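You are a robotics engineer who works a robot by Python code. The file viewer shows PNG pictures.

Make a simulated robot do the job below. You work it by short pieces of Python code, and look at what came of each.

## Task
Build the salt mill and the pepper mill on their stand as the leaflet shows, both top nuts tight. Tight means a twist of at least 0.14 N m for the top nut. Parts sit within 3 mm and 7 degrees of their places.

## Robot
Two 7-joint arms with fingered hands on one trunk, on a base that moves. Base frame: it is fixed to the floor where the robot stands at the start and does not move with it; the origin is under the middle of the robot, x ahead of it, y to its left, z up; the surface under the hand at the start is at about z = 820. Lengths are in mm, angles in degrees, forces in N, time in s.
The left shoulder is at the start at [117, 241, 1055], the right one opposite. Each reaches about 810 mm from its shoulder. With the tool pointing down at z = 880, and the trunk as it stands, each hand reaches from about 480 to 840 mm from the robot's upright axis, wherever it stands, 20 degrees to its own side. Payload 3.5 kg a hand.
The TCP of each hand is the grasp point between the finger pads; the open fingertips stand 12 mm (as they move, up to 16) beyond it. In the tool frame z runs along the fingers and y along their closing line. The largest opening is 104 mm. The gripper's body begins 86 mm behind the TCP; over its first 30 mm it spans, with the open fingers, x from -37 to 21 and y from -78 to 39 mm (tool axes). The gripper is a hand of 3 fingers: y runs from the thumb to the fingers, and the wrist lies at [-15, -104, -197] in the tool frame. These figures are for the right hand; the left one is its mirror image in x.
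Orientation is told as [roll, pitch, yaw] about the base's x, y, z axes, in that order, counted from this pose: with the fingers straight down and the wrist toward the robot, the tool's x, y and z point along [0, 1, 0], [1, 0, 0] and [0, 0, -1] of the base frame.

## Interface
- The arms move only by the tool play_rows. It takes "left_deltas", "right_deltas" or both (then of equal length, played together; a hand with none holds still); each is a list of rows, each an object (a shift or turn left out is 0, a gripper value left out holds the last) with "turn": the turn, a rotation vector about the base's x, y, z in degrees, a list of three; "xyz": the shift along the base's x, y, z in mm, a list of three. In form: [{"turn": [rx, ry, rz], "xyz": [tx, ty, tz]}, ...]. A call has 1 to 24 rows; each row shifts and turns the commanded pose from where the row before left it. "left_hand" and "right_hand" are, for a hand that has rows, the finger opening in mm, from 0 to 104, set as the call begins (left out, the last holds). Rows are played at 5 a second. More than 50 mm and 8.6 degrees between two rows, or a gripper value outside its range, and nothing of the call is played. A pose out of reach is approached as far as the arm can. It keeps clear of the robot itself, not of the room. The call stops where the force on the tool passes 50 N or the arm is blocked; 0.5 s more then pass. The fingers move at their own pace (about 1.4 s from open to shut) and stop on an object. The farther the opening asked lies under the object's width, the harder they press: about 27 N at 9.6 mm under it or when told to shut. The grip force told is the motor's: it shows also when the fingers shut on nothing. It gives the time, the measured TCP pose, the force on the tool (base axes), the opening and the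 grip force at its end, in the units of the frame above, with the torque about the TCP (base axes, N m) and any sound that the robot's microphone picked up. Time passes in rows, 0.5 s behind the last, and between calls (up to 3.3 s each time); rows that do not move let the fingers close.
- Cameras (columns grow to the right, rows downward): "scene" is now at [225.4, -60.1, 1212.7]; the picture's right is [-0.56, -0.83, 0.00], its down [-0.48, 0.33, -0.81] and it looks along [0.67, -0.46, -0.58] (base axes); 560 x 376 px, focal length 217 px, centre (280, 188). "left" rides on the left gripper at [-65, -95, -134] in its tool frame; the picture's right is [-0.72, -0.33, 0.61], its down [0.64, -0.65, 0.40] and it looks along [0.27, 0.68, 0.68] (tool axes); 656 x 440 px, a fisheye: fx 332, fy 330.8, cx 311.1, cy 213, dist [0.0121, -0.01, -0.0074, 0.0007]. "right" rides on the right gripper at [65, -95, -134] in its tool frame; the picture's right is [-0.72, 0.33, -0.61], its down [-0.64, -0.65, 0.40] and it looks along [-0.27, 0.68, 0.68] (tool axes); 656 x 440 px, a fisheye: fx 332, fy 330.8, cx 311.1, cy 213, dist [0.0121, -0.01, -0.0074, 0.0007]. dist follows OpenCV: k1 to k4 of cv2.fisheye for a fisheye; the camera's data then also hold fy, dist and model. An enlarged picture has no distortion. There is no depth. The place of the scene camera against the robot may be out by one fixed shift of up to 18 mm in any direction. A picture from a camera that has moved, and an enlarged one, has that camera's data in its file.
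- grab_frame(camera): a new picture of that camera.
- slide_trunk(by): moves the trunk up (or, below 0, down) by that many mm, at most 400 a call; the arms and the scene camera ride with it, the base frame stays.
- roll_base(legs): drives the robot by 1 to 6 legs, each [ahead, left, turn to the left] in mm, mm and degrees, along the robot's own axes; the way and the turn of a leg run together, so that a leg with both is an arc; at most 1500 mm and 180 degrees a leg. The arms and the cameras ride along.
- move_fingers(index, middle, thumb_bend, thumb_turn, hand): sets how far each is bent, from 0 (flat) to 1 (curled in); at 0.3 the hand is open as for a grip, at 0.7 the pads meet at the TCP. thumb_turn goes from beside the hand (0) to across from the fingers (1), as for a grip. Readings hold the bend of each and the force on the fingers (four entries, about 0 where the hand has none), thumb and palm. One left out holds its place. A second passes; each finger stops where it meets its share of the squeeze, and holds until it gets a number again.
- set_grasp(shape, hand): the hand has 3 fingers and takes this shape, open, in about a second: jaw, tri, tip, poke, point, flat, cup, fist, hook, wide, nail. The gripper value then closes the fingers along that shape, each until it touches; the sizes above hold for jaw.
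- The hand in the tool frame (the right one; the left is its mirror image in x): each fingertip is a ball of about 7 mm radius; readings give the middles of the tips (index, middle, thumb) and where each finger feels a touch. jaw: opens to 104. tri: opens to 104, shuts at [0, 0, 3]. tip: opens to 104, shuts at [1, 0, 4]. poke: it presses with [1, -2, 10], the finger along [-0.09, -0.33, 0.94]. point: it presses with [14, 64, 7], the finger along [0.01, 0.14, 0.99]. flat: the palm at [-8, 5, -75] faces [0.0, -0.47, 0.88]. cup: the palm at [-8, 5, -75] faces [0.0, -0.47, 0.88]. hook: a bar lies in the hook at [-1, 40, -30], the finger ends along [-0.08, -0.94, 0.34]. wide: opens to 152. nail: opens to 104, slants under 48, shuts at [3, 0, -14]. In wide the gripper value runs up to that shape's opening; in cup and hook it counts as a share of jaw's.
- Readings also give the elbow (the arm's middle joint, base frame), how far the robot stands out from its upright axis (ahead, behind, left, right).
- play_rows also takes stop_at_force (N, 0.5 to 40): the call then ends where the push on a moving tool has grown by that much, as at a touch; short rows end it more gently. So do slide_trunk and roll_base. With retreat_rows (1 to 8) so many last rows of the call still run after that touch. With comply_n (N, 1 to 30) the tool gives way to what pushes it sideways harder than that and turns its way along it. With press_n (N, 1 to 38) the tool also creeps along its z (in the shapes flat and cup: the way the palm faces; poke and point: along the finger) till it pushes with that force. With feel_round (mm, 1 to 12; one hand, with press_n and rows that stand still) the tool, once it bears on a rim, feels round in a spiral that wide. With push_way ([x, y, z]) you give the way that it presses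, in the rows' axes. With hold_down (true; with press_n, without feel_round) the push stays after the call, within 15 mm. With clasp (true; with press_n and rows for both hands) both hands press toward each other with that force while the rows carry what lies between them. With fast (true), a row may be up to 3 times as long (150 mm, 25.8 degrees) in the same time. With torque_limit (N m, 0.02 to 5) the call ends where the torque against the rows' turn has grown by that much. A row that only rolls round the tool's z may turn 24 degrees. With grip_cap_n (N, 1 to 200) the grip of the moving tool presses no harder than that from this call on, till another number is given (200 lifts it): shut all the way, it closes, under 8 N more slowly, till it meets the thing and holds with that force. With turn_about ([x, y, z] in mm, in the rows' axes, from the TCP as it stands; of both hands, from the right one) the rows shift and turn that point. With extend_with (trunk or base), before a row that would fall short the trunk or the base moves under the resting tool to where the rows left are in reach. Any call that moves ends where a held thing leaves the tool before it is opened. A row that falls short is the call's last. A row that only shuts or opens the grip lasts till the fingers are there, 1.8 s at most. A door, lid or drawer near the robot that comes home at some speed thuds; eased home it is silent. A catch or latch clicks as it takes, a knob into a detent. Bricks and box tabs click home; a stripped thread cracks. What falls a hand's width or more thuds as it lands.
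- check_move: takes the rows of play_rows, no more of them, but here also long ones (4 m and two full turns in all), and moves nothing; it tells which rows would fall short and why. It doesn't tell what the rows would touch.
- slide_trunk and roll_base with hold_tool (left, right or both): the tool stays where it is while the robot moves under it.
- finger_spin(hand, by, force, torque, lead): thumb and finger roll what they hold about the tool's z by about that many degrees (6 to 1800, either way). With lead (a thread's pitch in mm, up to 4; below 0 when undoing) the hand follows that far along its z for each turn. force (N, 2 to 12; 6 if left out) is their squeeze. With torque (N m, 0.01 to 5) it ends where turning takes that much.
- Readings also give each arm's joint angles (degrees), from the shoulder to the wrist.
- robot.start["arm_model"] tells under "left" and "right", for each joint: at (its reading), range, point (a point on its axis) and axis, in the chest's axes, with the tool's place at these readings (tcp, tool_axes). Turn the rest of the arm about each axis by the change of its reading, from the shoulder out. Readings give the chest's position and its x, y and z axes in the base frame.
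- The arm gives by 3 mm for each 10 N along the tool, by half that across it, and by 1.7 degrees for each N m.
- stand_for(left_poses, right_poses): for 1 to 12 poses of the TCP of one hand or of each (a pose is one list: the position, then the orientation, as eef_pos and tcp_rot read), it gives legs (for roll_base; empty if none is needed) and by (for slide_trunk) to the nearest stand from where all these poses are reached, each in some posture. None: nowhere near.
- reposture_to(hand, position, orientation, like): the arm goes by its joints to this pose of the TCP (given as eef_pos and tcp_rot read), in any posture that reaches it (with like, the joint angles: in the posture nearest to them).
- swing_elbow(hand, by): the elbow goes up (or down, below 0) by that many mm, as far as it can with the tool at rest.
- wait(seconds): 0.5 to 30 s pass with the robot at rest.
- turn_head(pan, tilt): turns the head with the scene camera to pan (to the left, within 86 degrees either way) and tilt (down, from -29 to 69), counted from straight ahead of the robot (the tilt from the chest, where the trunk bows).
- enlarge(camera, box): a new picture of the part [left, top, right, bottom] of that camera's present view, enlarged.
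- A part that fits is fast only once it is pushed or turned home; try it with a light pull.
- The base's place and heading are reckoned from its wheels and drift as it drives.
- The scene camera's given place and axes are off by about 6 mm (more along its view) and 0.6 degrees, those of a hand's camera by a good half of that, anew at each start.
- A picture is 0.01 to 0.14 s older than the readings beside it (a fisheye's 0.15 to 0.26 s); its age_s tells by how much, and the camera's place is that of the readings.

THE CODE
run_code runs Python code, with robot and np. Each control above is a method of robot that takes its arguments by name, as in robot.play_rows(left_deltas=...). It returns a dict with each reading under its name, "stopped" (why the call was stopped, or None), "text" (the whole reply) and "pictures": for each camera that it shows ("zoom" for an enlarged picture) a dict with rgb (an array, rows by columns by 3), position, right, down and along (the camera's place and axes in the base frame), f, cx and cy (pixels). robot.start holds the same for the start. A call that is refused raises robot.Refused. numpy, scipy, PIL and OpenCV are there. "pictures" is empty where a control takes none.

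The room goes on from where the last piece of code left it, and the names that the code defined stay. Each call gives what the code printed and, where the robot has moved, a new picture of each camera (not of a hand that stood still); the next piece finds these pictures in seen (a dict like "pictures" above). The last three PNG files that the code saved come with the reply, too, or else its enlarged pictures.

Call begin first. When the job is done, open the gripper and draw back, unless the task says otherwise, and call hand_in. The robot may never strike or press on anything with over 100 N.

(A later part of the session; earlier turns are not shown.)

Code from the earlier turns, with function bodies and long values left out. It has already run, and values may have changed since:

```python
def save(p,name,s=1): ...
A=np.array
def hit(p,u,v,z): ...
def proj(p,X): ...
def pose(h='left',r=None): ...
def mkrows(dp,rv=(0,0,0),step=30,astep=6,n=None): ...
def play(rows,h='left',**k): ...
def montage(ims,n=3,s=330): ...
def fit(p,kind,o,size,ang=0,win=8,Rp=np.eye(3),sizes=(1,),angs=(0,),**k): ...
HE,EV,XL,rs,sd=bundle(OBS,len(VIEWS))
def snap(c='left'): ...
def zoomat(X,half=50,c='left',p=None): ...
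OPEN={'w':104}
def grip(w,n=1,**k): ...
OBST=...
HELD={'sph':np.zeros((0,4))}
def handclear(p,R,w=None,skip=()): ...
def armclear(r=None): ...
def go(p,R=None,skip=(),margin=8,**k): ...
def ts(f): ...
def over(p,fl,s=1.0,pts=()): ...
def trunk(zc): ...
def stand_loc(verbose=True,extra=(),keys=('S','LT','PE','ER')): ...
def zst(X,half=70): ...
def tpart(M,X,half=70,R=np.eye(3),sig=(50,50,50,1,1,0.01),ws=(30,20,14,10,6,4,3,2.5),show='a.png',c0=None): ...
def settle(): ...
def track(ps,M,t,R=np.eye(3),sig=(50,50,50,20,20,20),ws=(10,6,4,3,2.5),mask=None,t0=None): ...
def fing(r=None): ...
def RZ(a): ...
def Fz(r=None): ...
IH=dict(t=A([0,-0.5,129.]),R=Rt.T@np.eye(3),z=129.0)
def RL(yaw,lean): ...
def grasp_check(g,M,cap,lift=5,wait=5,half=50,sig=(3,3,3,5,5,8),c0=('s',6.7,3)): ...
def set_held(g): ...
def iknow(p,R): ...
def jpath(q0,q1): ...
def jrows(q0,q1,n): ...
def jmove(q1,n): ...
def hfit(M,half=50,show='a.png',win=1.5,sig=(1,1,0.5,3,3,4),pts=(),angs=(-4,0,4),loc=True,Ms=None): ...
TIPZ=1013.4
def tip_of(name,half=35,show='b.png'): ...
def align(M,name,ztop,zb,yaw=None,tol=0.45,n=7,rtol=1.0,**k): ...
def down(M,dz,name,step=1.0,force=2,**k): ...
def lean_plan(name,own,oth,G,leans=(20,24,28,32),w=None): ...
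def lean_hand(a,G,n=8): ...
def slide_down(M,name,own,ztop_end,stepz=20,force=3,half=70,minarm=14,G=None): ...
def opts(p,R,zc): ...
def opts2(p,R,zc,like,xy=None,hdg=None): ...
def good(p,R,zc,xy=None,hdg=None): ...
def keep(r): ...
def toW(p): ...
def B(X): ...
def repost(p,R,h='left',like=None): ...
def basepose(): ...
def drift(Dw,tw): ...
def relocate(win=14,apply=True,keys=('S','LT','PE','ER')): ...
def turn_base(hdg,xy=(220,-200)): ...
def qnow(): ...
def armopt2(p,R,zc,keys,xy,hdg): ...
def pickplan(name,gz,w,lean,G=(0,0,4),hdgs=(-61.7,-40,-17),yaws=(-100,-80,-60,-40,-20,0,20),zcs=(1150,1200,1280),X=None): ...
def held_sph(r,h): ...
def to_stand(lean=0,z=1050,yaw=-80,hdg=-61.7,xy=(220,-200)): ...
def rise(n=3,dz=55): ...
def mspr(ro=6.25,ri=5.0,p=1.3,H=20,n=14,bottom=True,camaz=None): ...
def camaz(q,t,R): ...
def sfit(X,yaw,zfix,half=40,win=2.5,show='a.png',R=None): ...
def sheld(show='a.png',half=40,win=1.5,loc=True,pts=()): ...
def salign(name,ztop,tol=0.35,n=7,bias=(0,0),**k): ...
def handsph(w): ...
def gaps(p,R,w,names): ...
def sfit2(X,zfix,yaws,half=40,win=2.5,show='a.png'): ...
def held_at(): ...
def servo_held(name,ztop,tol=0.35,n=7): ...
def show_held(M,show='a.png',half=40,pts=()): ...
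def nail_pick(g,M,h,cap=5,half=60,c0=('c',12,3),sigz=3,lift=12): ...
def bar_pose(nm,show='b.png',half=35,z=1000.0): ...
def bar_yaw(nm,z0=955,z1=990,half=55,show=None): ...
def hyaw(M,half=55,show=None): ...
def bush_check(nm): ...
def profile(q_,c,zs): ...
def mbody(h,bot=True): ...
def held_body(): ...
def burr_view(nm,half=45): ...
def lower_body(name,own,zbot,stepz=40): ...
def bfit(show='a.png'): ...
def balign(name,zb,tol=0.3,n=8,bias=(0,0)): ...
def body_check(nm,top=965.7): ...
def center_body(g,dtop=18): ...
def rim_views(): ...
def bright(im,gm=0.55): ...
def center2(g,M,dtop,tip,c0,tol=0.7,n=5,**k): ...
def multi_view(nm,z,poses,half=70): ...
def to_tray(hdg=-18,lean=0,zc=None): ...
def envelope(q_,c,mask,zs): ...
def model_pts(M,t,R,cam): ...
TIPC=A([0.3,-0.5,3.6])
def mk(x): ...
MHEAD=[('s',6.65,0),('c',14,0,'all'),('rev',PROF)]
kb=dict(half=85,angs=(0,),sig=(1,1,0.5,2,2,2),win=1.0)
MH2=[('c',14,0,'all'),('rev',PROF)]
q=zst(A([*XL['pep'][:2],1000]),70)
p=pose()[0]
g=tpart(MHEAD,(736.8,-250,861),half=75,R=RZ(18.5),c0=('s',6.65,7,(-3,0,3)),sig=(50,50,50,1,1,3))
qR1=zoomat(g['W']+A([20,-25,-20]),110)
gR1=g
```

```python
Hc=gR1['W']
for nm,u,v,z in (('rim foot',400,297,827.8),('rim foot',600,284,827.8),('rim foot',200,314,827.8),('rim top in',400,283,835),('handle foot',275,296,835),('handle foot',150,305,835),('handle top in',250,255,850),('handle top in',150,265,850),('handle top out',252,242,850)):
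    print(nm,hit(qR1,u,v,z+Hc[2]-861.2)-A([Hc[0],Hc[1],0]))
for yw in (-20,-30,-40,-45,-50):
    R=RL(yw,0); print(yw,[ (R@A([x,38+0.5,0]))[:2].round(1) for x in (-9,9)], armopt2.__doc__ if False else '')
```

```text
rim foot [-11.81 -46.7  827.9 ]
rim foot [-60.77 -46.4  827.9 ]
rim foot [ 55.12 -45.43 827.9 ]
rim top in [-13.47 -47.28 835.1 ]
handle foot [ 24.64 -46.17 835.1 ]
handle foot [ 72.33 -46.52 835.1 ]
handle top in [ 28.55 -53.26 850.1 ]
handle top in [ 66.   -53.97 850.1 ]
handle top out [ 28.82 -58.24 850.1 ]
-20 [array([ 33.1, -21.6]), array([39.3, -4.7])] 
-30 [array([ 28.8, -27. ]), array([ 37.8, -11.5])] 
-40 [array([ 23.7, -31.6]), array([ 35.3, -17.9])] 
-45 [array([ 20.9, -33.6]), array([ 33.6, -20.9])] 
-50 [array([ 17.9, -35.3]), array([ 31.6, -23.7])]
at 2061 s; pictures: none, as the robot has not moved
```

```python
for yp in (-45,-50,-55):
    R=RL(yp-17.5,0); P=A([*XL['salt'][:2],986.5]); print(yp,handclear(P,R,w=68,skip=('bS','shS')),good(P,R,1190,(220,-200),-61.7),good(P+A([0,0,66]),R,1190,(220,-200),-61.7),good(P,R,1160,(220,-200),-61.7))
    R=RL(yp,0); P=A([Hc[0],Hc[1],845.8]); S=handsph(66); X_=P+S[:,:3]@R.T-A([Hc[0],Hc[1],0])
    drim=np.hypot(np.maximum(X_[:,1]+46,0),np.maximum(X_[:,2]-837,0))-S[:,3]
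    dh=np.sqrt(np.maximum(X_[:,1]+47,0)**2+np.maximum(X_[:,2]-852,0)**2+np.maximum(23-X_[:,0],0)**2)-S[:,3]
    print('   rim',drim.min(),'handle',dh.min(),handclear(P,R,w=66,skip=('headL',)),good(P,R,1220))
```

```text
-45 (np.float64(21.60414258255431), 'leaf') (47, array([ 58.,  75., -41.,  97.,  71., -64.,  18.])) (48, array([ 97.,  78., -76.,  96.,  80., -67.,  18.])) (45, array([ 65.,  78., -43.,  99.,  74., -67.,  18.]))
   rim 5.247651956773975 handle 2.7750066841918084 (np.float64(31.45522745953752), 'h1') (38, array([ 28.,  21., -29., 106.,  24., -76.,  11.]))
-50 (np.float64(25.17418628247696), 'leaf') (49, array([ 60.,  76., -44.,  95.,  76., -63.,  10.])) (50, array([100.,  78., -80.,  94.,  85., -65.,  11.])) (47, array([ 68.,  78., -46.,  97.,  78., -66.,  11.]))
   rim 3.6930733279173253 handle 1.5482759836850022 (np.float64(33.0036822056133), 'h1') (39, array([ 29.,  22., -28., 105.,  28., -75.,   5.]))
-55 (np.float64(29.602629920045622), 'leaf') (51, array([ 63.,  76., -47.,  93.,  80., -61.,   3.])) (51, array([104.,  78., -84.,  91.,  89., -64.,   3.])) (49, array([ 71.,  78., -50.,  95.,  83., -64.,   4.]))
   rim 2.439458237580965 handle 1.9764527140319554 (np.float64(34.98231907604605), 'h1') (40, array([ 29.,  23., -28., 104.,  32., -74.,  -1.]))
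at 2061 s; pictures: none, as the robot has not moved
```

```python
Rg=RL(-45,0); grip(66,1); OBST['headL']=(Hc[0],Hc[1],27,862)
pg=A([Hc[0],Hc[1],842.2])-Rg@TIPC
go(pg+A([0,0,62]),Rg,step=12); go(pg+A([-0.7,0.7,32]),Rg,step=6,margin=0,skip=('headL',),stop_at_force=3); settle()
g=tpart(MHEAD,Hc,half=85,R=RZ(18.3),c0=('s',6.65,5,(-3,0,3)),sig=(50,50,50,1,1,3))
TIP2=TIPC+A([0,1.0,0])
g=center2(g,MHEAD,19,TIP2,('s',6.65,3,(-3,0,3)),half=85,sig=(50,50,50,1,1,3))
print(pose()[0],Fz()); fing()
```

```text
t [ -0.8   -1.8  -17.27] axis-lean(u,v) [0.06 0.1 ] yaw 17.7 inl 0.82 rms 0.25 sd [0.1  0.04 0.14 0.15 0.12 0.89] W [ 737.5  -253.03  862.8 ]
  off [ -1.37  -1.66 -32.67]
!! stopped in row 10 (left hand): the force on the tool changed by as much as was asked; the commanded pose now lies on the row's line, as far along as the tool got []
t [1.04 0.74 8.07] axis-lean(u,v) [-0.03 -0.08] yaw 17.8 inl 0.68 rms 0.33 sd [0.13 0.04 0.16 0.16 0.13 0.88] W [ 736.46 -253.33  862.09]
  off [ 0.47  0.88 -7.33]
!! stopped in row 3 (left hand): the force on the tool changed by as much as was asked; the commanded pose now lies on the row's line, as far along as the tool got []
t [ 0.78 -0.13  8.6 ] axis-lean(u,v) [-0.1   0.15] yaw 18.1 inl 0.68 rms 0.35 sd [0.13 0.04 0.15 0.15 0.14 0.85] W [ 737.12 -252.75  861.29]
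  off [ 0.21  0.02 -6.8 ]
!! stopped in row 3 (left hand): the force on the tool changed by as much as was asked; the commanded pose now lies on the row's line, as far along as the tool got []
t [ 0.54 -0.18  8.99] axis-lean(u,v) [-0.1   0.03] yaw 18.3 inl 0.67 rms 0.31 sd [0.12 0.04 0.15 0.15 0.13 0.87] W [ 736.99 -252.47  861.41]
  off [-0.04 -0.04 -6.41]
t [ 0.54 -0.57 14.37] axis-lean(u,v) [-0.2  -0.24] yaw 17.9 inl 0.65 rms 0.33 sd [0.13 0.04 0.15 0.15 0.15 0.86] W [ 737.06 -252.06  861.75]
  off [-0.03 -0.44 -1.03]
[ 735.75 -252.16  847.4 ] [-2.23  5.14  0.  ]
w 65.8 gf 0.2 [[-7.3, 39.2, 4.0], [7.9, 39.7, 3.8], [-0.3, -40.9, 3.3]] [4.8, 0.0, 0.0, 0.0, 0.1, 0.0] F [-2.23  5.14  0.  ]
at 2075 s; pictures: scene, left, a.png
```

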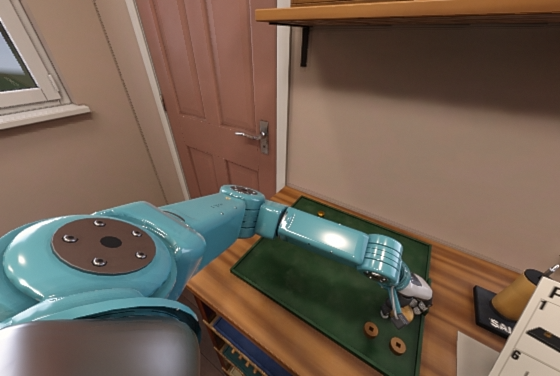

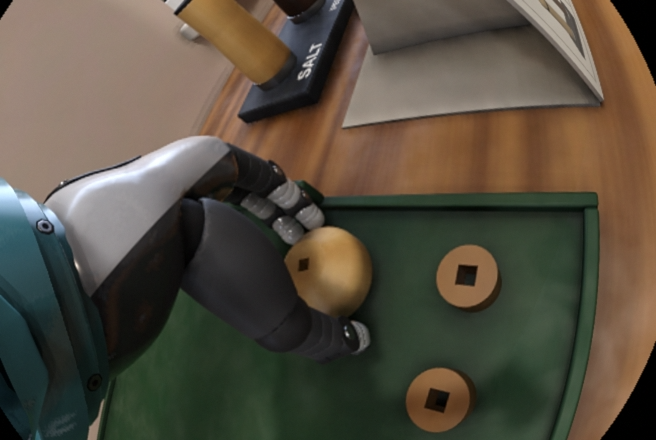

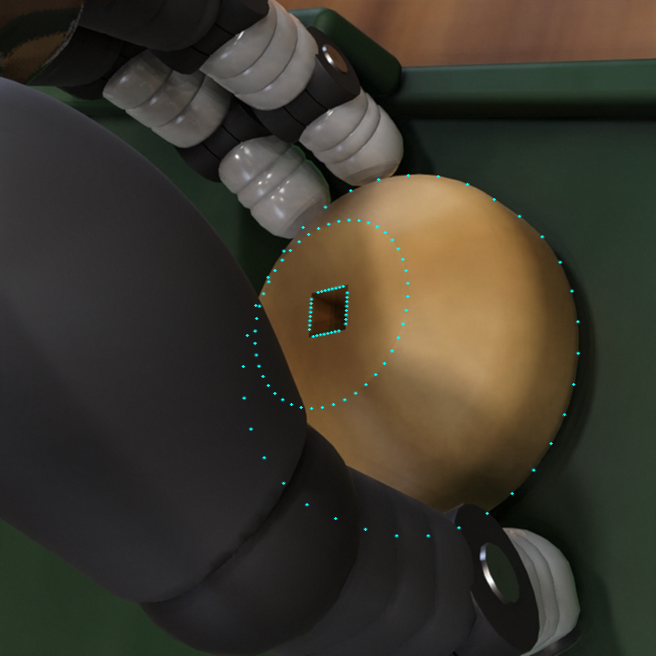

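```python
g=grasp_check(g,MHEAD,10,lift=5,wait=1,half=85,c0=('s',6.65,3,(-3,0,3)))
```

```text
w 46.2 gf 9.5 [[-9.0, 28.2, 4.1], [8.0, 31.6, 3.8], [-0.1, -31.8, 2.7]] [5.0, 5.3, 0.1, 0.0, 9.8, 0.1] F [ 0.22 -0.23  0.1 ]
t [ 0.49  1.37 14.26] axis-lean(u,v) [-0.15 -0.34] yaw 18.3 inl 0.61 rms 0.31 sd [0.15 0.04 0.18 0.18 0.17 0.91] W [ 736.93 -252.52  861.3 ]
w 45.8 gf 10.0 [[-9.0, 28.2, 4.1], [8.0, 31.6, 3.8], [-0.1, -31.8, 2.7]] [5.0, 5.2, 0.1, 0.0, 10.0, 0.1] F [-0.65 -0.51 -0.6 ]
t [ 0.73  1.56 14.14] axis-lean(u,v) [0.63 0.24] yaw 18.2 inl 0.64 rms 0.38 sd [0.15 0.04 0.17 0.17 0.16 0.94] W [ 736.33 -252.74  866.18]
w 45.8 gf 10.2 [[-9.0, 28.2, 4.1], [8.0, 31.6, 3.8], [-0.1, -31.8, 2.7]] [4.8, 5.2, 0.0, 0.0, 10.0, 0.0] F [-0.16 -0.62 -0.6 ]
t [ 0.63  1.6  14.15] axis-lean(u,v) [0.73 0.33] yaw 18.2 inl 0.62 rms 0.32 sd [0.16 0.04 0.18 0.18 0.17 0.91] W [ 736.17 -252.86  866.18]
at 2079 s; pictures: scene, left, a.png
```

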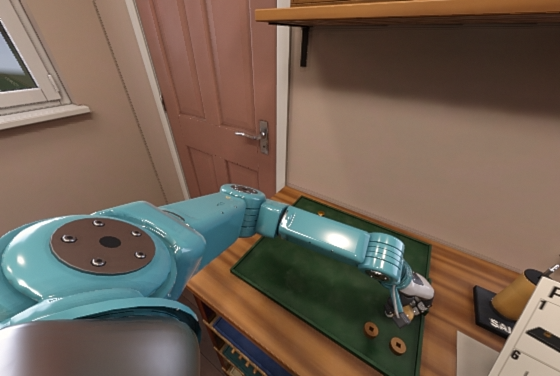

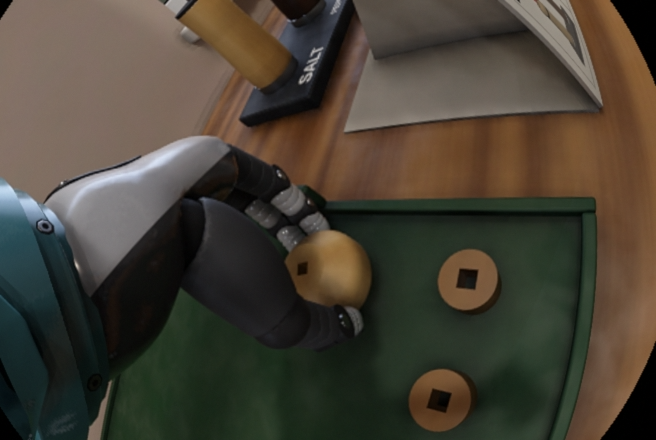

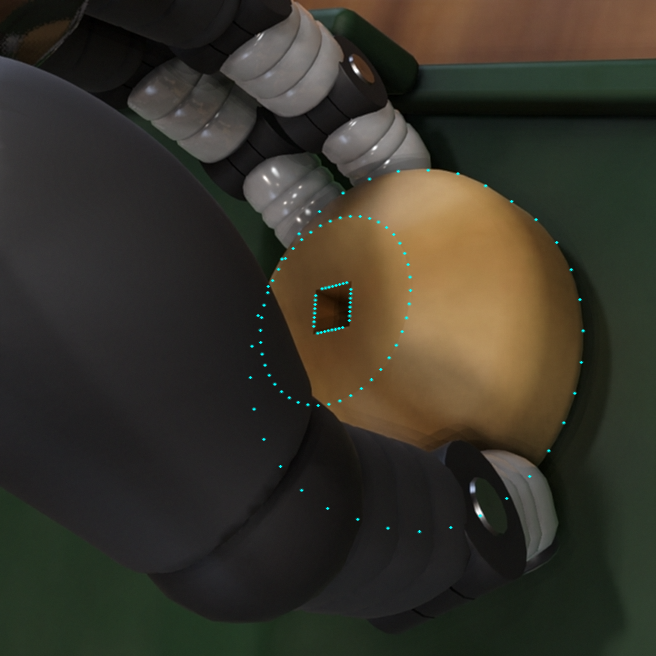

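```python
set_held(g); OBST.pop('headL'); HELD['sph']=A([[*(IH['t']+IH['R']@A([0,0,-14])),27]]); print(IH)
r=play(mkrows((0,6,30),step=5),stop_at_force=3); assert not r['stopped']
r=play(mkrows((0,60,50),step=10),stop_at_force=3); assert not r['stopped']
go((760,-100,1000),RL(-50,0),step=15); print(qnow(),armclear())
to_stand(0,z=1056,yaw=-80)
print(pose(),qnow(),armclear())
go((865,-390,1056),RL(-72,0),step=15); trunk(1190); print(pose()[0],qnow(),armclear())
g=hfit(MHEAD,**kb); print(ts(g),IH['t'])
```

```text
{'t': array([  1.6 ,  -0.66, -14.15]), 'R': array([[ 0.89,  0.46,  0.01],
       [ 0.46, -0.89,  0.01],
       [ 0.02,  0.  , -1.  ]])}
[ 67.7  73.5 -61.1 117.4  74.7 -58.7  15. ] (np.float64(208.76794511300963), 'shelf')
q [ 72.8 114.4 -68.5 111.1 113.7 -51.8 -25.7]
base (array([ 215.66, -203.34,    0.  ]), np.float64(-62.662603292458385)) None
relocate ['S', 'LT', 'PE', 'ER'] seen-true [ 0.04 -3.41  0.  ] fix [-1.    1.52  0.17]
loc ['S', 'LT', 'PE', 'ER'] dx [-0.12  0.31 -0.52  0.03 -0.01  0.01] maxres 0.22 TCP [ 835.6  -268.21 1056.63] [  0.37   0.11 -80.49]
w 45.8 gf 9.4 [[-9.0, 28.2, 4.1], [8.0, 31.6, 3.8], [-1.0, -31.9, 3.3]] [4.8, 5.4, 0.0, 0.0, 9.8, 0.1] F [ 0.38  0.61 -0.8 ]
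(array([ 834.5 , -268.87, 1056.8 ]), array([[ 0.99,  0.16,  0.01],
       [ 0.16, -0.99,  0.  ],
       [ 0.01, -0.  , -1.  ]])) [ 72.7 114.3 -68.5 111.  113.6 -51.8 -25.6] (np.float64(107.36944728246485), 'shelf')
[ 866.66 -389.97 1054.8 ] [ 71.4  90.7 -51.8 100.5  92.3 -64.6   0.3] (np.float64(107.4935008104681), 'shelf')
t [ 869.66 -387.45 1071.32] axis-lean(u,v) [ 0.86 -0.61] yaw -10.5 inl 0.64 rms 0.31 sd [0.11 0.09 0.16 0.15 0.18 0.8 ] [  2.73  -0.27 -14.01]
at 2099 s; pictures: scene, right, left, a.png
```

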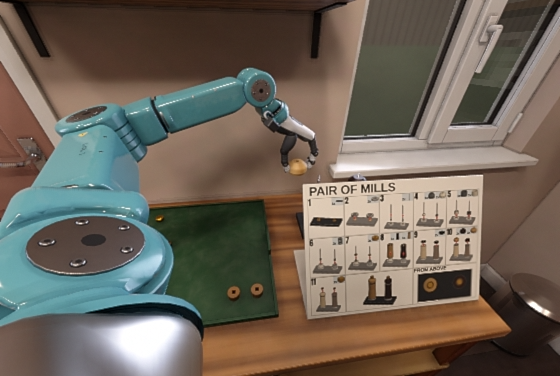

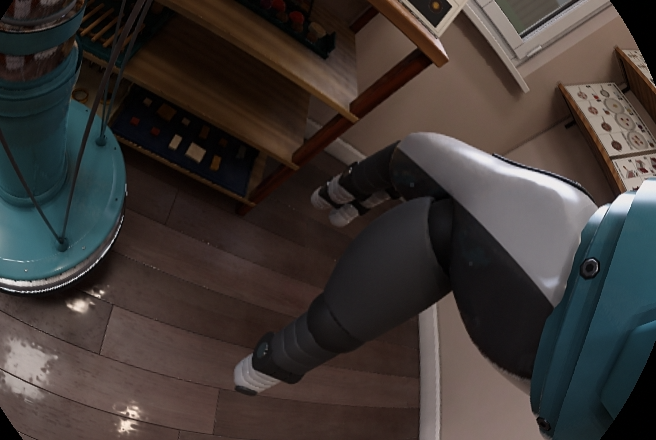

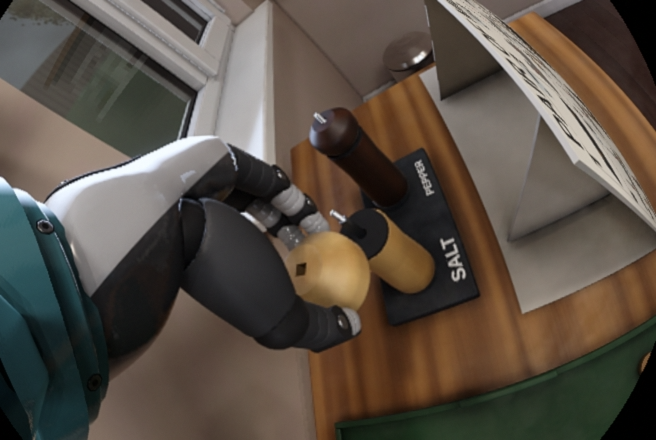

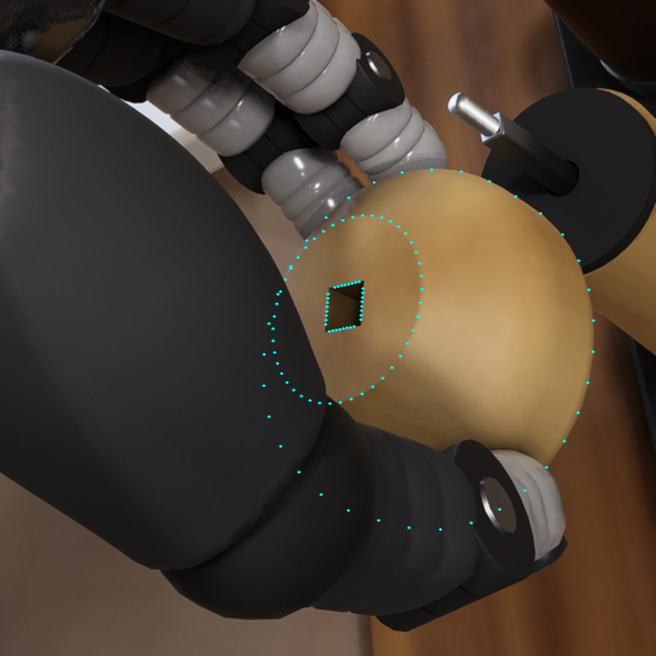

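```python
Rt=RL(-61,0); pt=A([*XL['salt'][:2],1070])-Rt@IH['t']
go((pt[0],pt[1],1054),Rt,step=10); settle(); print(qnow(),armclear())
g=align(MHEAD,'salt',1052.4,33.4,yaw=1,tol=0.4,rtol=0.9,**kb); print(ts(g),IH['t']); fing(); print(qnow(),armclear())
g=down(MHEAD,16,'salt',step=1.0,force=2,**kb)
```

```text
[ 75.1  75.9 -50.4  95.3  74.2 -72.3  18.5] (np.float64(108.99069456556515), 'shelf')
  bottom err [-0.84  0.85 17.51] rot [ 0.04 -0.79 -0.6 ] inl 0.62 F [ 0.22 -0.23 -0.7 ]
  bottom err [-0.25  1.44 -0.57] rot [-0.04  0.03 -1.66] inl 0.62 F [ 0.39  1.06 -1.1 ]
  bottom err [ 1.19 -0.85  0.74] rot [-0.31  0.08  0.72] inl 0.61 F [-0.23 -0.22 -0.7 ]
  bottom err [ 0.48  0.26 -0.55] rot [-0.37  0.1   0.79] inl 0.64 F [-0.15 -0.4  -0.8 ]
  bottom err [-0.51 -0.15 -0.68] rot [-0.01 -0.89  0.71] inl 0.63 F [-0.31 -0.03 -0.6 ]
  bottom err [-0.65 -0.04  0.06] rot [ 0.06 -0.86  0.58] inl 0.62 F [-0.71  0.11 -0.5 ]
  bottom err [-0.69  0.13  0.16] rot [ 0.01 -0.88  0.39] inl 0.62 F [-0.31 -0.03  0.7 ]
t [ 878.6  -456.17 1052.55] axis-lean(u,v) [0.88 0.01] yaw 0.6 inl 0.62 rms 0.29 sd [0.13 0.08 0.17 0.16 0.17 0.82] [  2.14  -0.59 -14.03]
w 46.0 gf 9.6 [[-9.0, 29.3, 3.4], [7.9, 31.3, 4.0], [0.0, -31.9, 3.4]] [5.0, 4.9, 0.0, 0.0, 9.7, 0.0] F [-0.31 -0.03  0.7 ]
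[ 72.6  76.4 -50.9  95.2  74.7 -69.   17. ] (np.float64(120.48201855252861), 'leaf')
  top [  -0.53   -0.13 1036.83] lean [0.75 0.01] yaw 0.5 inl 0.63 F [ 0.3   1.02 -0.9 ] in hand [  2.12  -0.64 -14.01]
at 2115 s; pictures: scene, left, a.png
```

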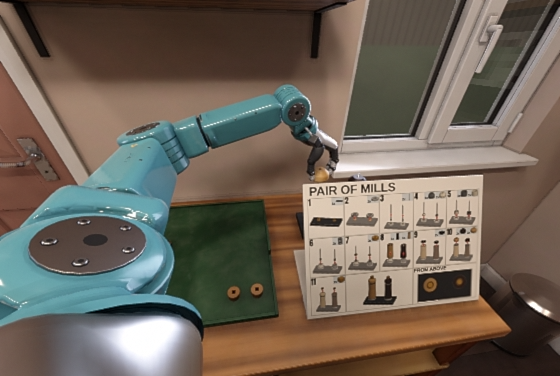

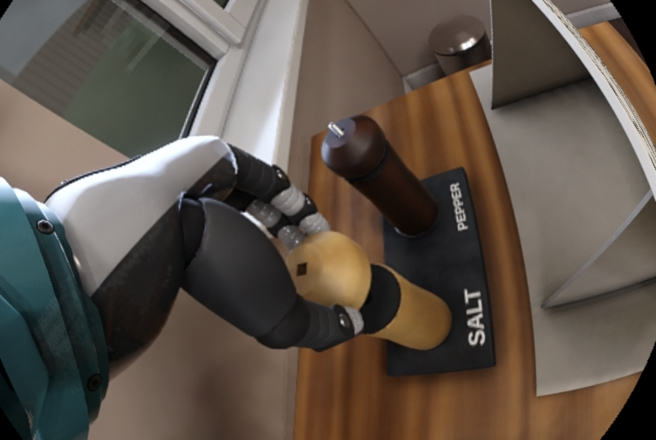

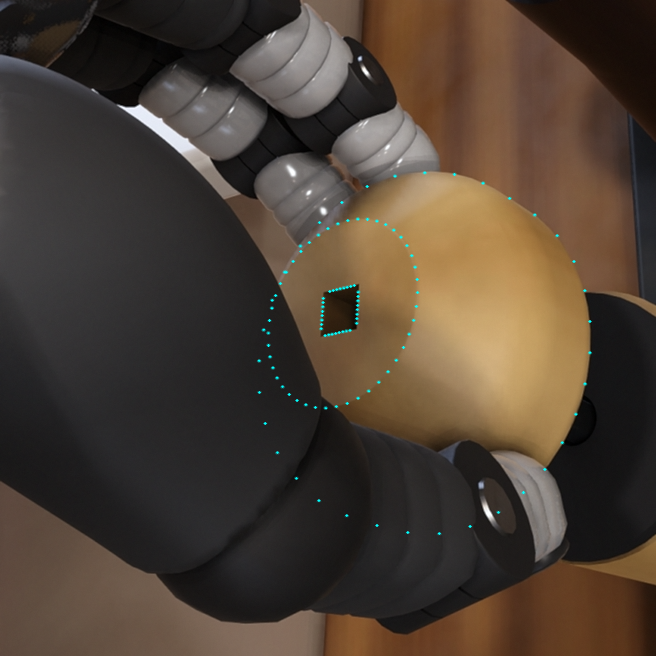

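```python
g=align(MHEAD,'salt',1036.4,33.4,yaw=1,tol=0.45,rtol=1.0,n=3,**kb)
g=down(MHEAD,9,'salt',step=0.75,force=2,**kb)
if g['t'][2]<1029.5:
    g=down(MHEAD,12,'salt',step=1.0,force=2,**kb)
print(armclear(),handclear(*pose(),skip=('bS','shS')))
```

```text
bottom err [-1.04 -0.2   0.49] rot [ 0.01 -0.75  0.4 ] inl 0.65 F [-0.04  0.09 -0.9 ]
  bottom err [ 0.73 -0.06  0.01] rot [ 0.11 -0.93  0.46] inl 0.63 F [-0.33 -0.48 -0.7 ]
  bottom err [-0.15 -0.12  0.13] rot [ 0.05 -0.37  0.15] inl 0.63 F [1.21 0.   0.  ]
  top [   0.6     0.09 1027.53] lean [0.4  0.07] yaw 0.9 inl 0.65 F [ 0.11  0.49 -0.8 ] in hand [  2.03  -0.74 -14.17]
  top [  -0.49    0.71 1015.63] lean [-1.17 -1.29] yaw 1.0 inl 0.66 F [ 0.53 -0.2   0.1 ] in hand [  1.92  -0.58 -13.98]
(np.float64(96.78966160142473), 'leaf') (np.float64(30.941522148710682), 'leaf')
at 2125 s; pictures: scene, left, a.png
```

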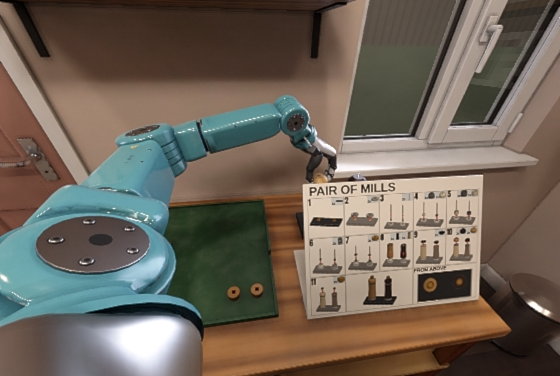

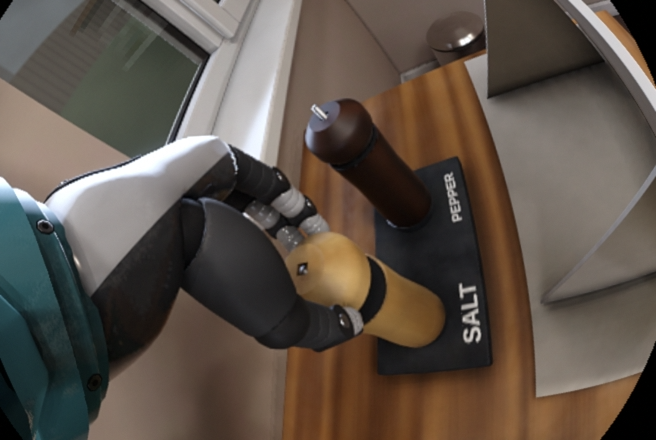

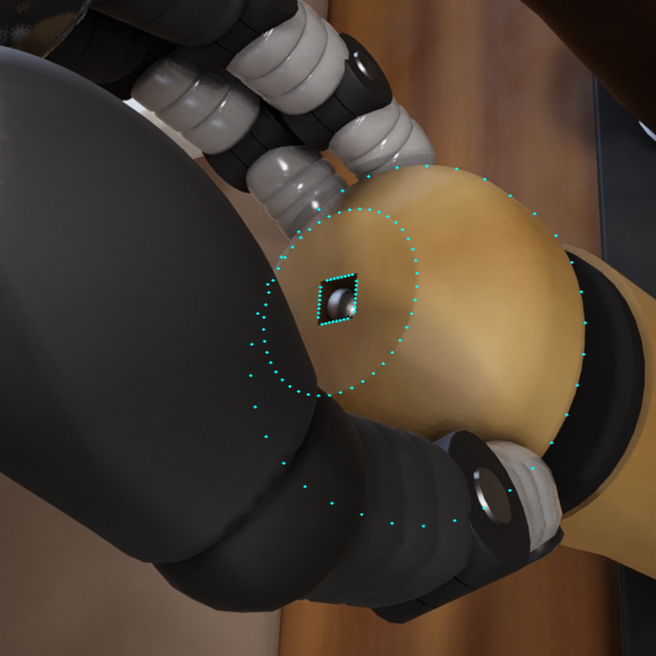

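```python
g=align(MH2,'salt',1013,33.4,yaw=None,tol=0.7,rtol=0.9,n=2,**kb)
g=down(MH2,g['t'][2]-1002.4+1.5,'salt',step=0.75,force=2.5,**kb)
print(armclear(),handclear(*pose(),skip=('bS','shS'))); fing()
```

```text
bottom err [0.2  1.44 2.78] rot [-1.37  1.2  -0.  ] inl 0.54 F [ 0.01  0.22 -0.7 ]
  bottom err [0.25 0.02 0.18] rot [-0.19 -0.85  0.  ] inl 0.51 F [-0.63 -0.07 -0.5 ]
!! stopped in row 17 (left hand): the force on the tool changed by as much as was asked; the commanded pose now lies on the row's line, as far along as the tool got []
  top [  -0.24   -0.45 1002.92] lean [ 0.14 -0.27] yaw 1.0 inl 0.49 F [ 0.45 -0.02  0.6 ] in hand [  1.5   -0.45 -14.05]
(np.float64(92.09165142291273), 'leaf') (np.float64(23.11789817107563), 'leaf')
w 44.7 gf 10.1 [[-9.2, 28.2, 4.6], [8.0, 30.4, 3.5], [-0.9, -32.4, 2.7]] [5.1, 4.8, 0.0, 0.1, 9.6, 0.0] F [ 0.45 -0.02  0.6 ]
at 2132 s; pictures: scene, left, a.png
```

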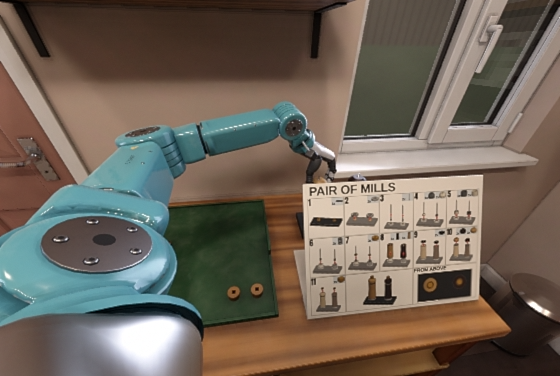

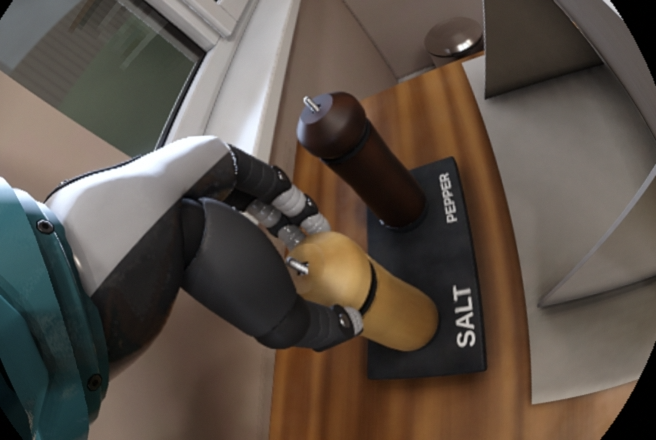

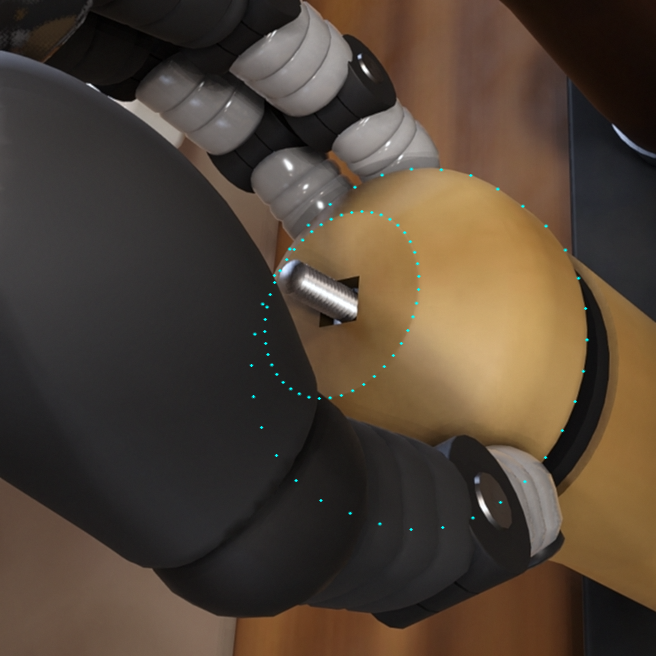

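```python
grip(68,3); settle(); fing(); HELD['sph']=np.zeros((0,4))
OBST['bS']=(878.6,-456.5,27.2,1003)
r=play(mkrows((0,0,48),step=5),stop_at_force=3); settle(); stand_loc()
ims=[]
for nm in ('salt','pep'):
    q=zst(A([*XL[nm][:2],1000]),60); g=track(q,MH2,A([*XL[nm][:2],1002.4]),np.eye(3),sig=(0.5,0.5,5,3,3,0.01),ws=(8,6,4,3,2.5)); print(nm,ts(g)); ims.append(over(q,[g]))
save(ims[0],'a.png'); save(ims[1],'b.png')
```

```text
w 70.4 gf 0.1 [[-9.3, 41.4, 5.0], [9.6, 40.6, 4.4], [0.4, -41.2, 3.5]] [0.0, 0.0, 0.0, 0.0, 0.0, 0.1] F [ 0.59 -1.05 -0.1 ]
loc ['S', 'LT', 'PE', 'ER'] dx [-1.12  0.57  0.63 -0.03 -0.1  -0.  ] maxres 0.26 TCP [ 877.93 -458.46 1037.93] [ -1.58  -0.53 -62.13]
salt t [ 878.94 -457.2  1002.7 ] axis-lean(u,v) [ 0.12 -0.06] yaw 0.0 inl 0.84 rms 0.29 sd [0.07 0.04 0.12 0.12 0.1  0.01]
pep t [ 878.72 -577.24 1002.46] axis-lean(u,v) [-0.15  0.08] yaw 0.0 inl 0.81 rms 0.33 sd [0.1  0.17 0.17 0.12 0.12 0.01]
at 2137 s; pictures: scene, left, a.png, b.png
```

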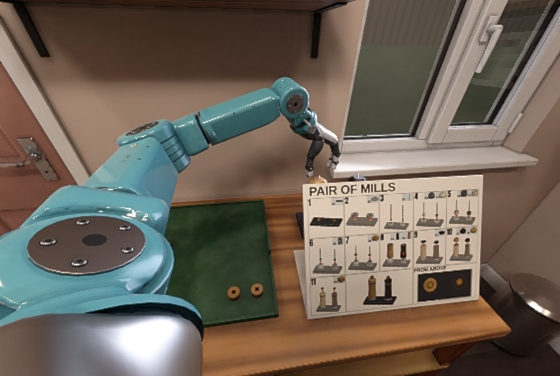

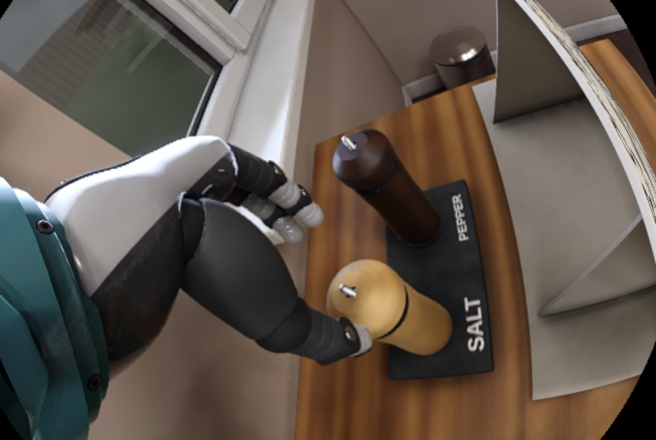

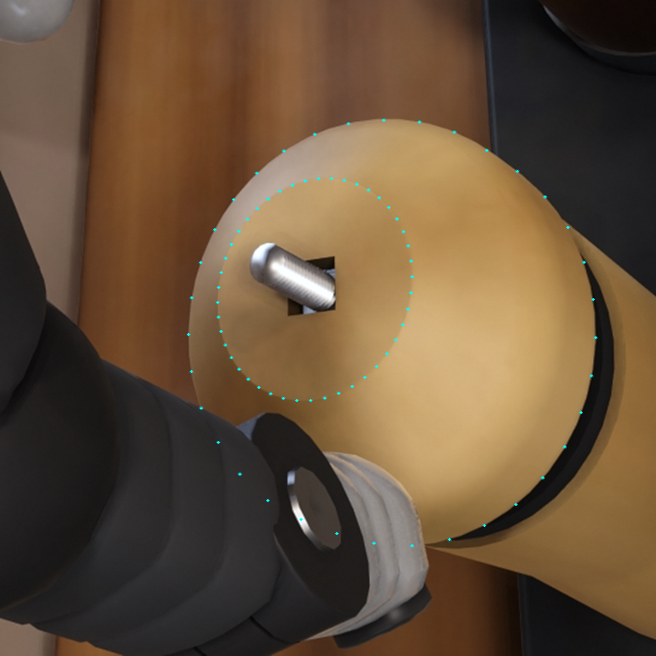

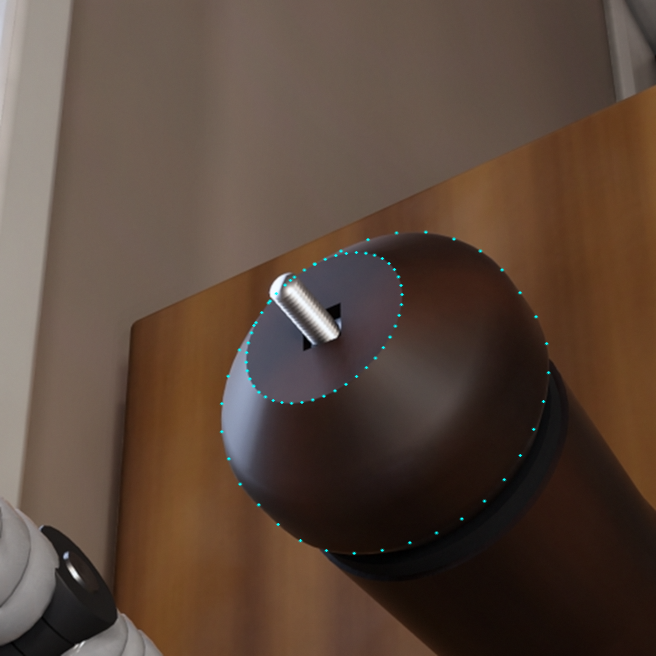

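```python
print(TIPZ)
V={'salt':[],'pep':[]}
def shoot():
    settle(); stand_loc(False)
    for nm in V:
        q=zst(A([*XL[nm][:2],1003]),55)
        if q is not None: V[nm].append(q)
p=pose()[0]; go((p[0],p[1],1052),RL(-62,0),step=8,margin=0)
go((900,-480,1052),RL(-62,0),step=12); shoot()
go((890,-520,1052),RL(-100,0),step=12); shoot()
go((865,-420,1052),RL(-100,0),step=12); shoot()
go((865,-390,1052),RL(-80,0),step=12); shoot()
ims=[]
for nm in V:
    g=track(V[nm],MH2,A([*XL[nm][:2],1002.4]),np.eye(3),sig=(2,2,5,3,3,0.01),ws=(8,6,4,3,2.5)); print(nm,ts(g))
    for q in V[nm]:
        X=A([g['t'][0],g['t'][1],TIPZ]); o=A(q['position']); n=(o-X)/np.linalg.norm(o-X); e1=np.cross([0,0,1],n);e1/=np.linalg.norm(e1);e2=np.cross(n,e1)
        f=fit(q,'c',X,2.5,win=2,Rp=A([e1,e2,n]).T,fixsize=True,mask=lambda P,N:N[:,1]>-0.1)
        if f: print('   ',hit(q,*proj(q,f['c']),TIPZ),f['inl'],n); ims.append(over(q,[g],pts=[f['c']]))
save(montage(ims,4,330),'a.png')
```

```text
1013.4
salt t [ 879.04 -457.05 1002.34] axis-lean(u,v) [-0.02 -0.02] yaw 0.0 inl 0.65 rms 0.38 sd [0.02 0.02 0.03 0.06 0.06 0.01]
    [ 878.4  -456.74 1013.4 ] 0.5104166666666666 [-0.42  0.17  0.89]
    [ 878.71 -456.48 1013.4 ] 0.53125 [-0.19  0.26  0.95]
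    [ 878.51 -456.01 1013.4 ] 0.4166666666666667 [-0.25  0.62  0.74]
    [ 880.96 -456.86 1013.4 ] 0.22916666666666666 [-0.38  0.61  0.7 ]
pep t [ 878.81 -577.18 1002.32] axis-lean(u,v) [-0.16 -0.11] yaw -0.0 inl 0.58 rms 0.41 sd [0.03 0.06 0.06 0.07 0.07 0.01]
    [ 878.62 -576.25 1013.4 ] 0.4583333333333333 [-0.33  0.62  0.71]
    [ 879.   -576.03 1013.4 ] 0.46875 [-0.14  0.68  0.72]
    [ 876.65 -579.27 1013.4 ] 0.2604166666666667 [-0.18  0.82  0.54]
    [ 878.68 -575.35 1013.4 ] 0.3125 [-0.28  0.81  0.52]
at 2147 s; pictures: scene, left, a.png
```

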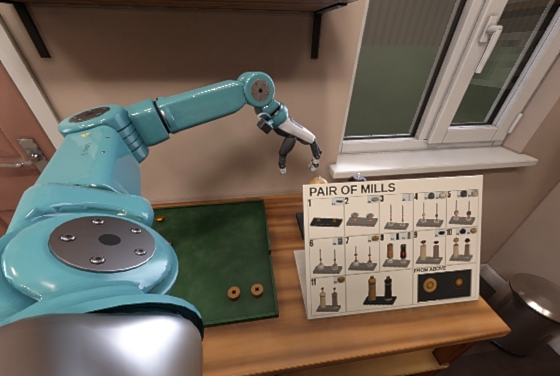

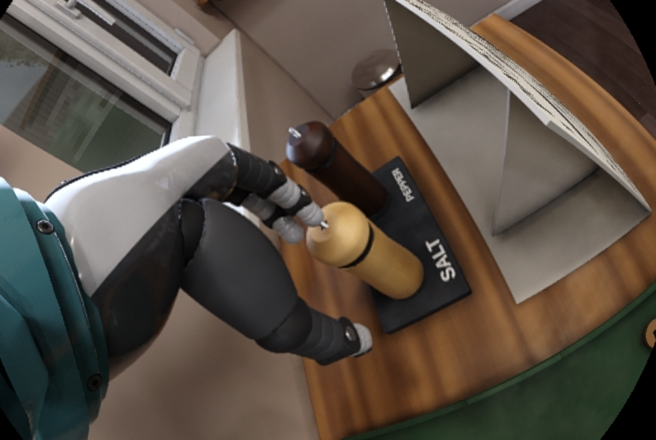

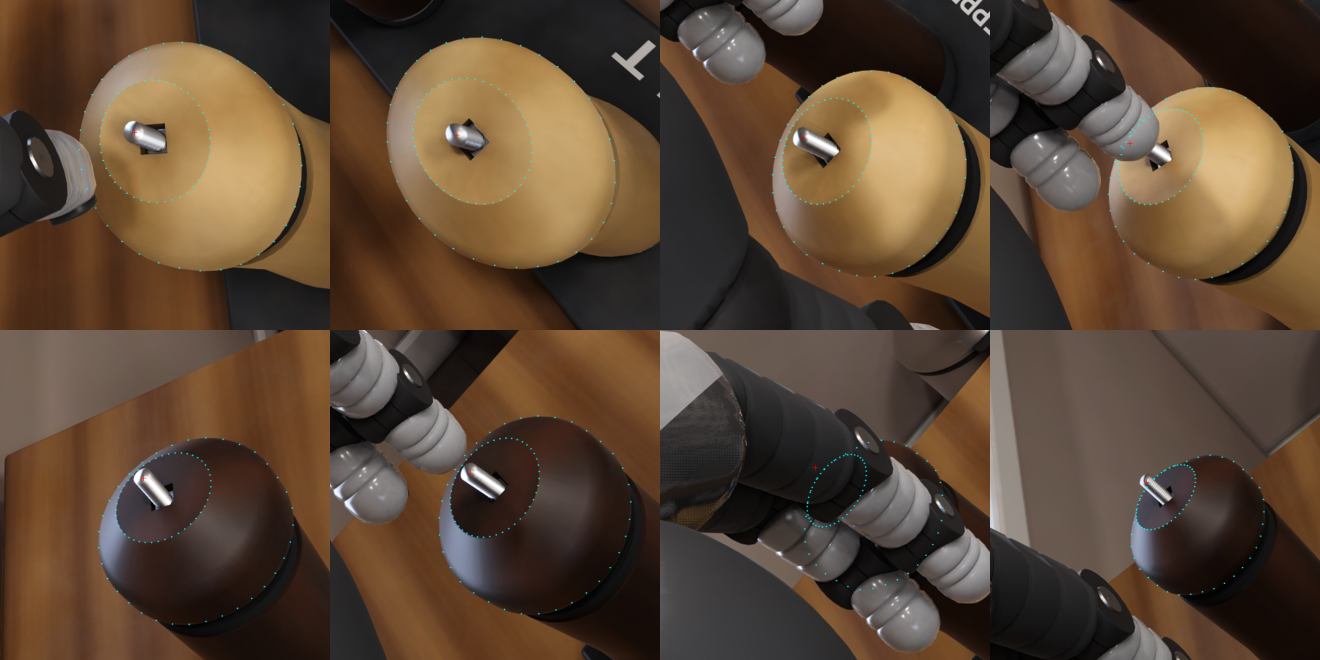

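```python
XL['tS']=A([878.85,-456.85,1016]); XL['tP']=A([878.9,-577.0,1016])
to_tray(-12,0,1220)
keep(robot.set_grasp(shape='tip',hand='left')); OPEN['shape']='tip'; grip(44,1); fing()
for yw in (-80,-60,-40,-20): print(yw,good((828,-4,841),RL(yw,0),1220),good((828,-4,900),RL(yw,0),1220),good((946,51,841),RL(yw,0),1220))
print(pose()[0],qnow())
```

```text
base (array([ 214.98, -201.56,    0.  ]), np.float64(-11.387772203481553)) None
q [ 60.7 106.2 -57.2 108.2 104.6 -48.4 -10.9]
w 42.4 gf 0.0 [[0.2, 28.9, 3.8], [8.7, -4.2, -47.1], [-0.8, -30.5, 2.8]] [0.1, 0.0, 0.0, 0.1, 0.1, 0.0] F [ 0.13 -0.05 -1.2 ]
-80 (38, array([ 52.,  37., -33.,  58.,  82., -76., -70.])) (46, array([ 67.,  49., -60.,  66., 103., -68., -63.])) (-99, None)
-60 (51, array([ 45.,  42., -33.,  73.,  76., -64., -43.])) (52, array([ 55.,  51., -45.,  80.,  84., -62., -36.])) (-99, None)
-40 (52, array([ 35.,  39., -22.,  84.,  55., -63., -17.])) (51, array([ 44.,  49., -33.,  90.,  62., -64.,  -8.])) (-99, None)
-20 (52, array([ 34.,  40., -27.,  92.,  38., -63.,  14.])) (46, array([ 40.,  47., -31.,  98.,  44., -68.,  19.])) (23, array([ 56.,  21.,  -3.,  43.,  32., -59., -26.]))
[ 707.15  216.82 1048.5 ] [ 60.7 106.1 -57.2 108.2 104.5 -48.4 -10.9]
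at 2155 s; pictures: scene, right, left
```

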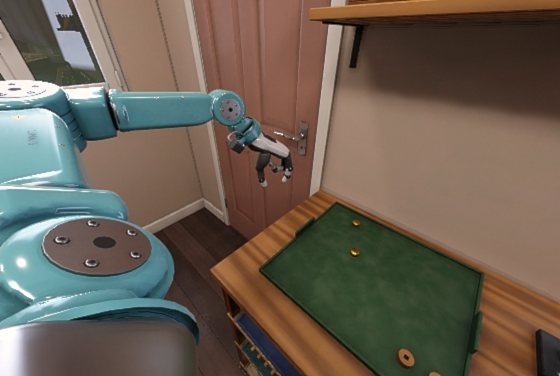

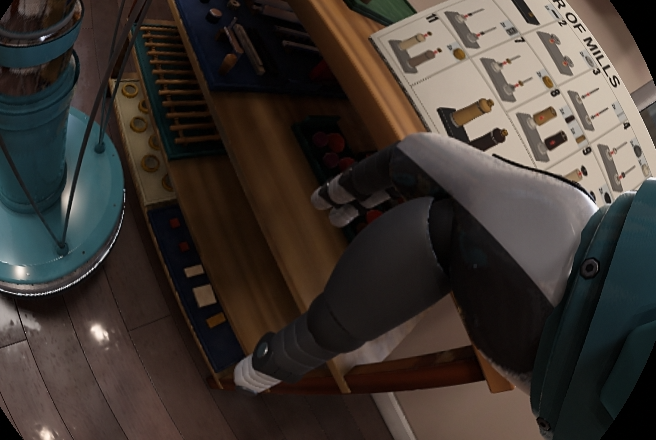

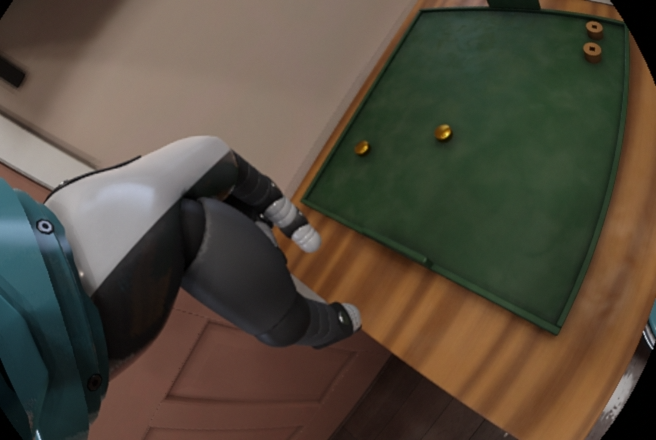

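```python
go((790,60,960),RL(-45,0),step=18)
NV=[]
for P_,yw in (((828,-4,868),-40),((870,-20,862),-40),((790,10,870),-20),((815,-60,865),-60)):
    p=pose()[0]
    go(P_,RL(yw,0),step=12); settle(); snap(); NV.append(zoomat((828,-4,838),42)); print(pose()[0],NV[-1]['position'] if NV[-1] else None)
save(montage([bright(q['rgb'],0.8) for q in NV if q],2,656),'a.png')
```

```text
[826.37  -5.97 870.4 ] [ 709.71    9.96 1008.33]
[871.29 -17.83 860.6 ] [753.01  -3.98 998.63]
Traceback (most recent call last):
  File "code259", line 5, in <module>
    go(P_,RL(yw,0),step=12); settle(); snap(); NV.append(zoomat((828,-4,838),42)); print(pose()[0],NV[-1]['position'] if NV[-1] else None)
    ~~^^^^^^^^^^^^^^^^^^^^^
  File "code32", line 41, in go
    if c[0]<margin: raise RuntimeError('clearance %.1f %s'%c)
                    ^^^^^^^^^^^^^^^^^^^^^^^^^^^^^^^^^^^^^^^^^
RuntimeError: clearance 6.3 nut1
at 2164 s; pictures: scene, left, 4742_zoom.png, 4747_zoom.png
```

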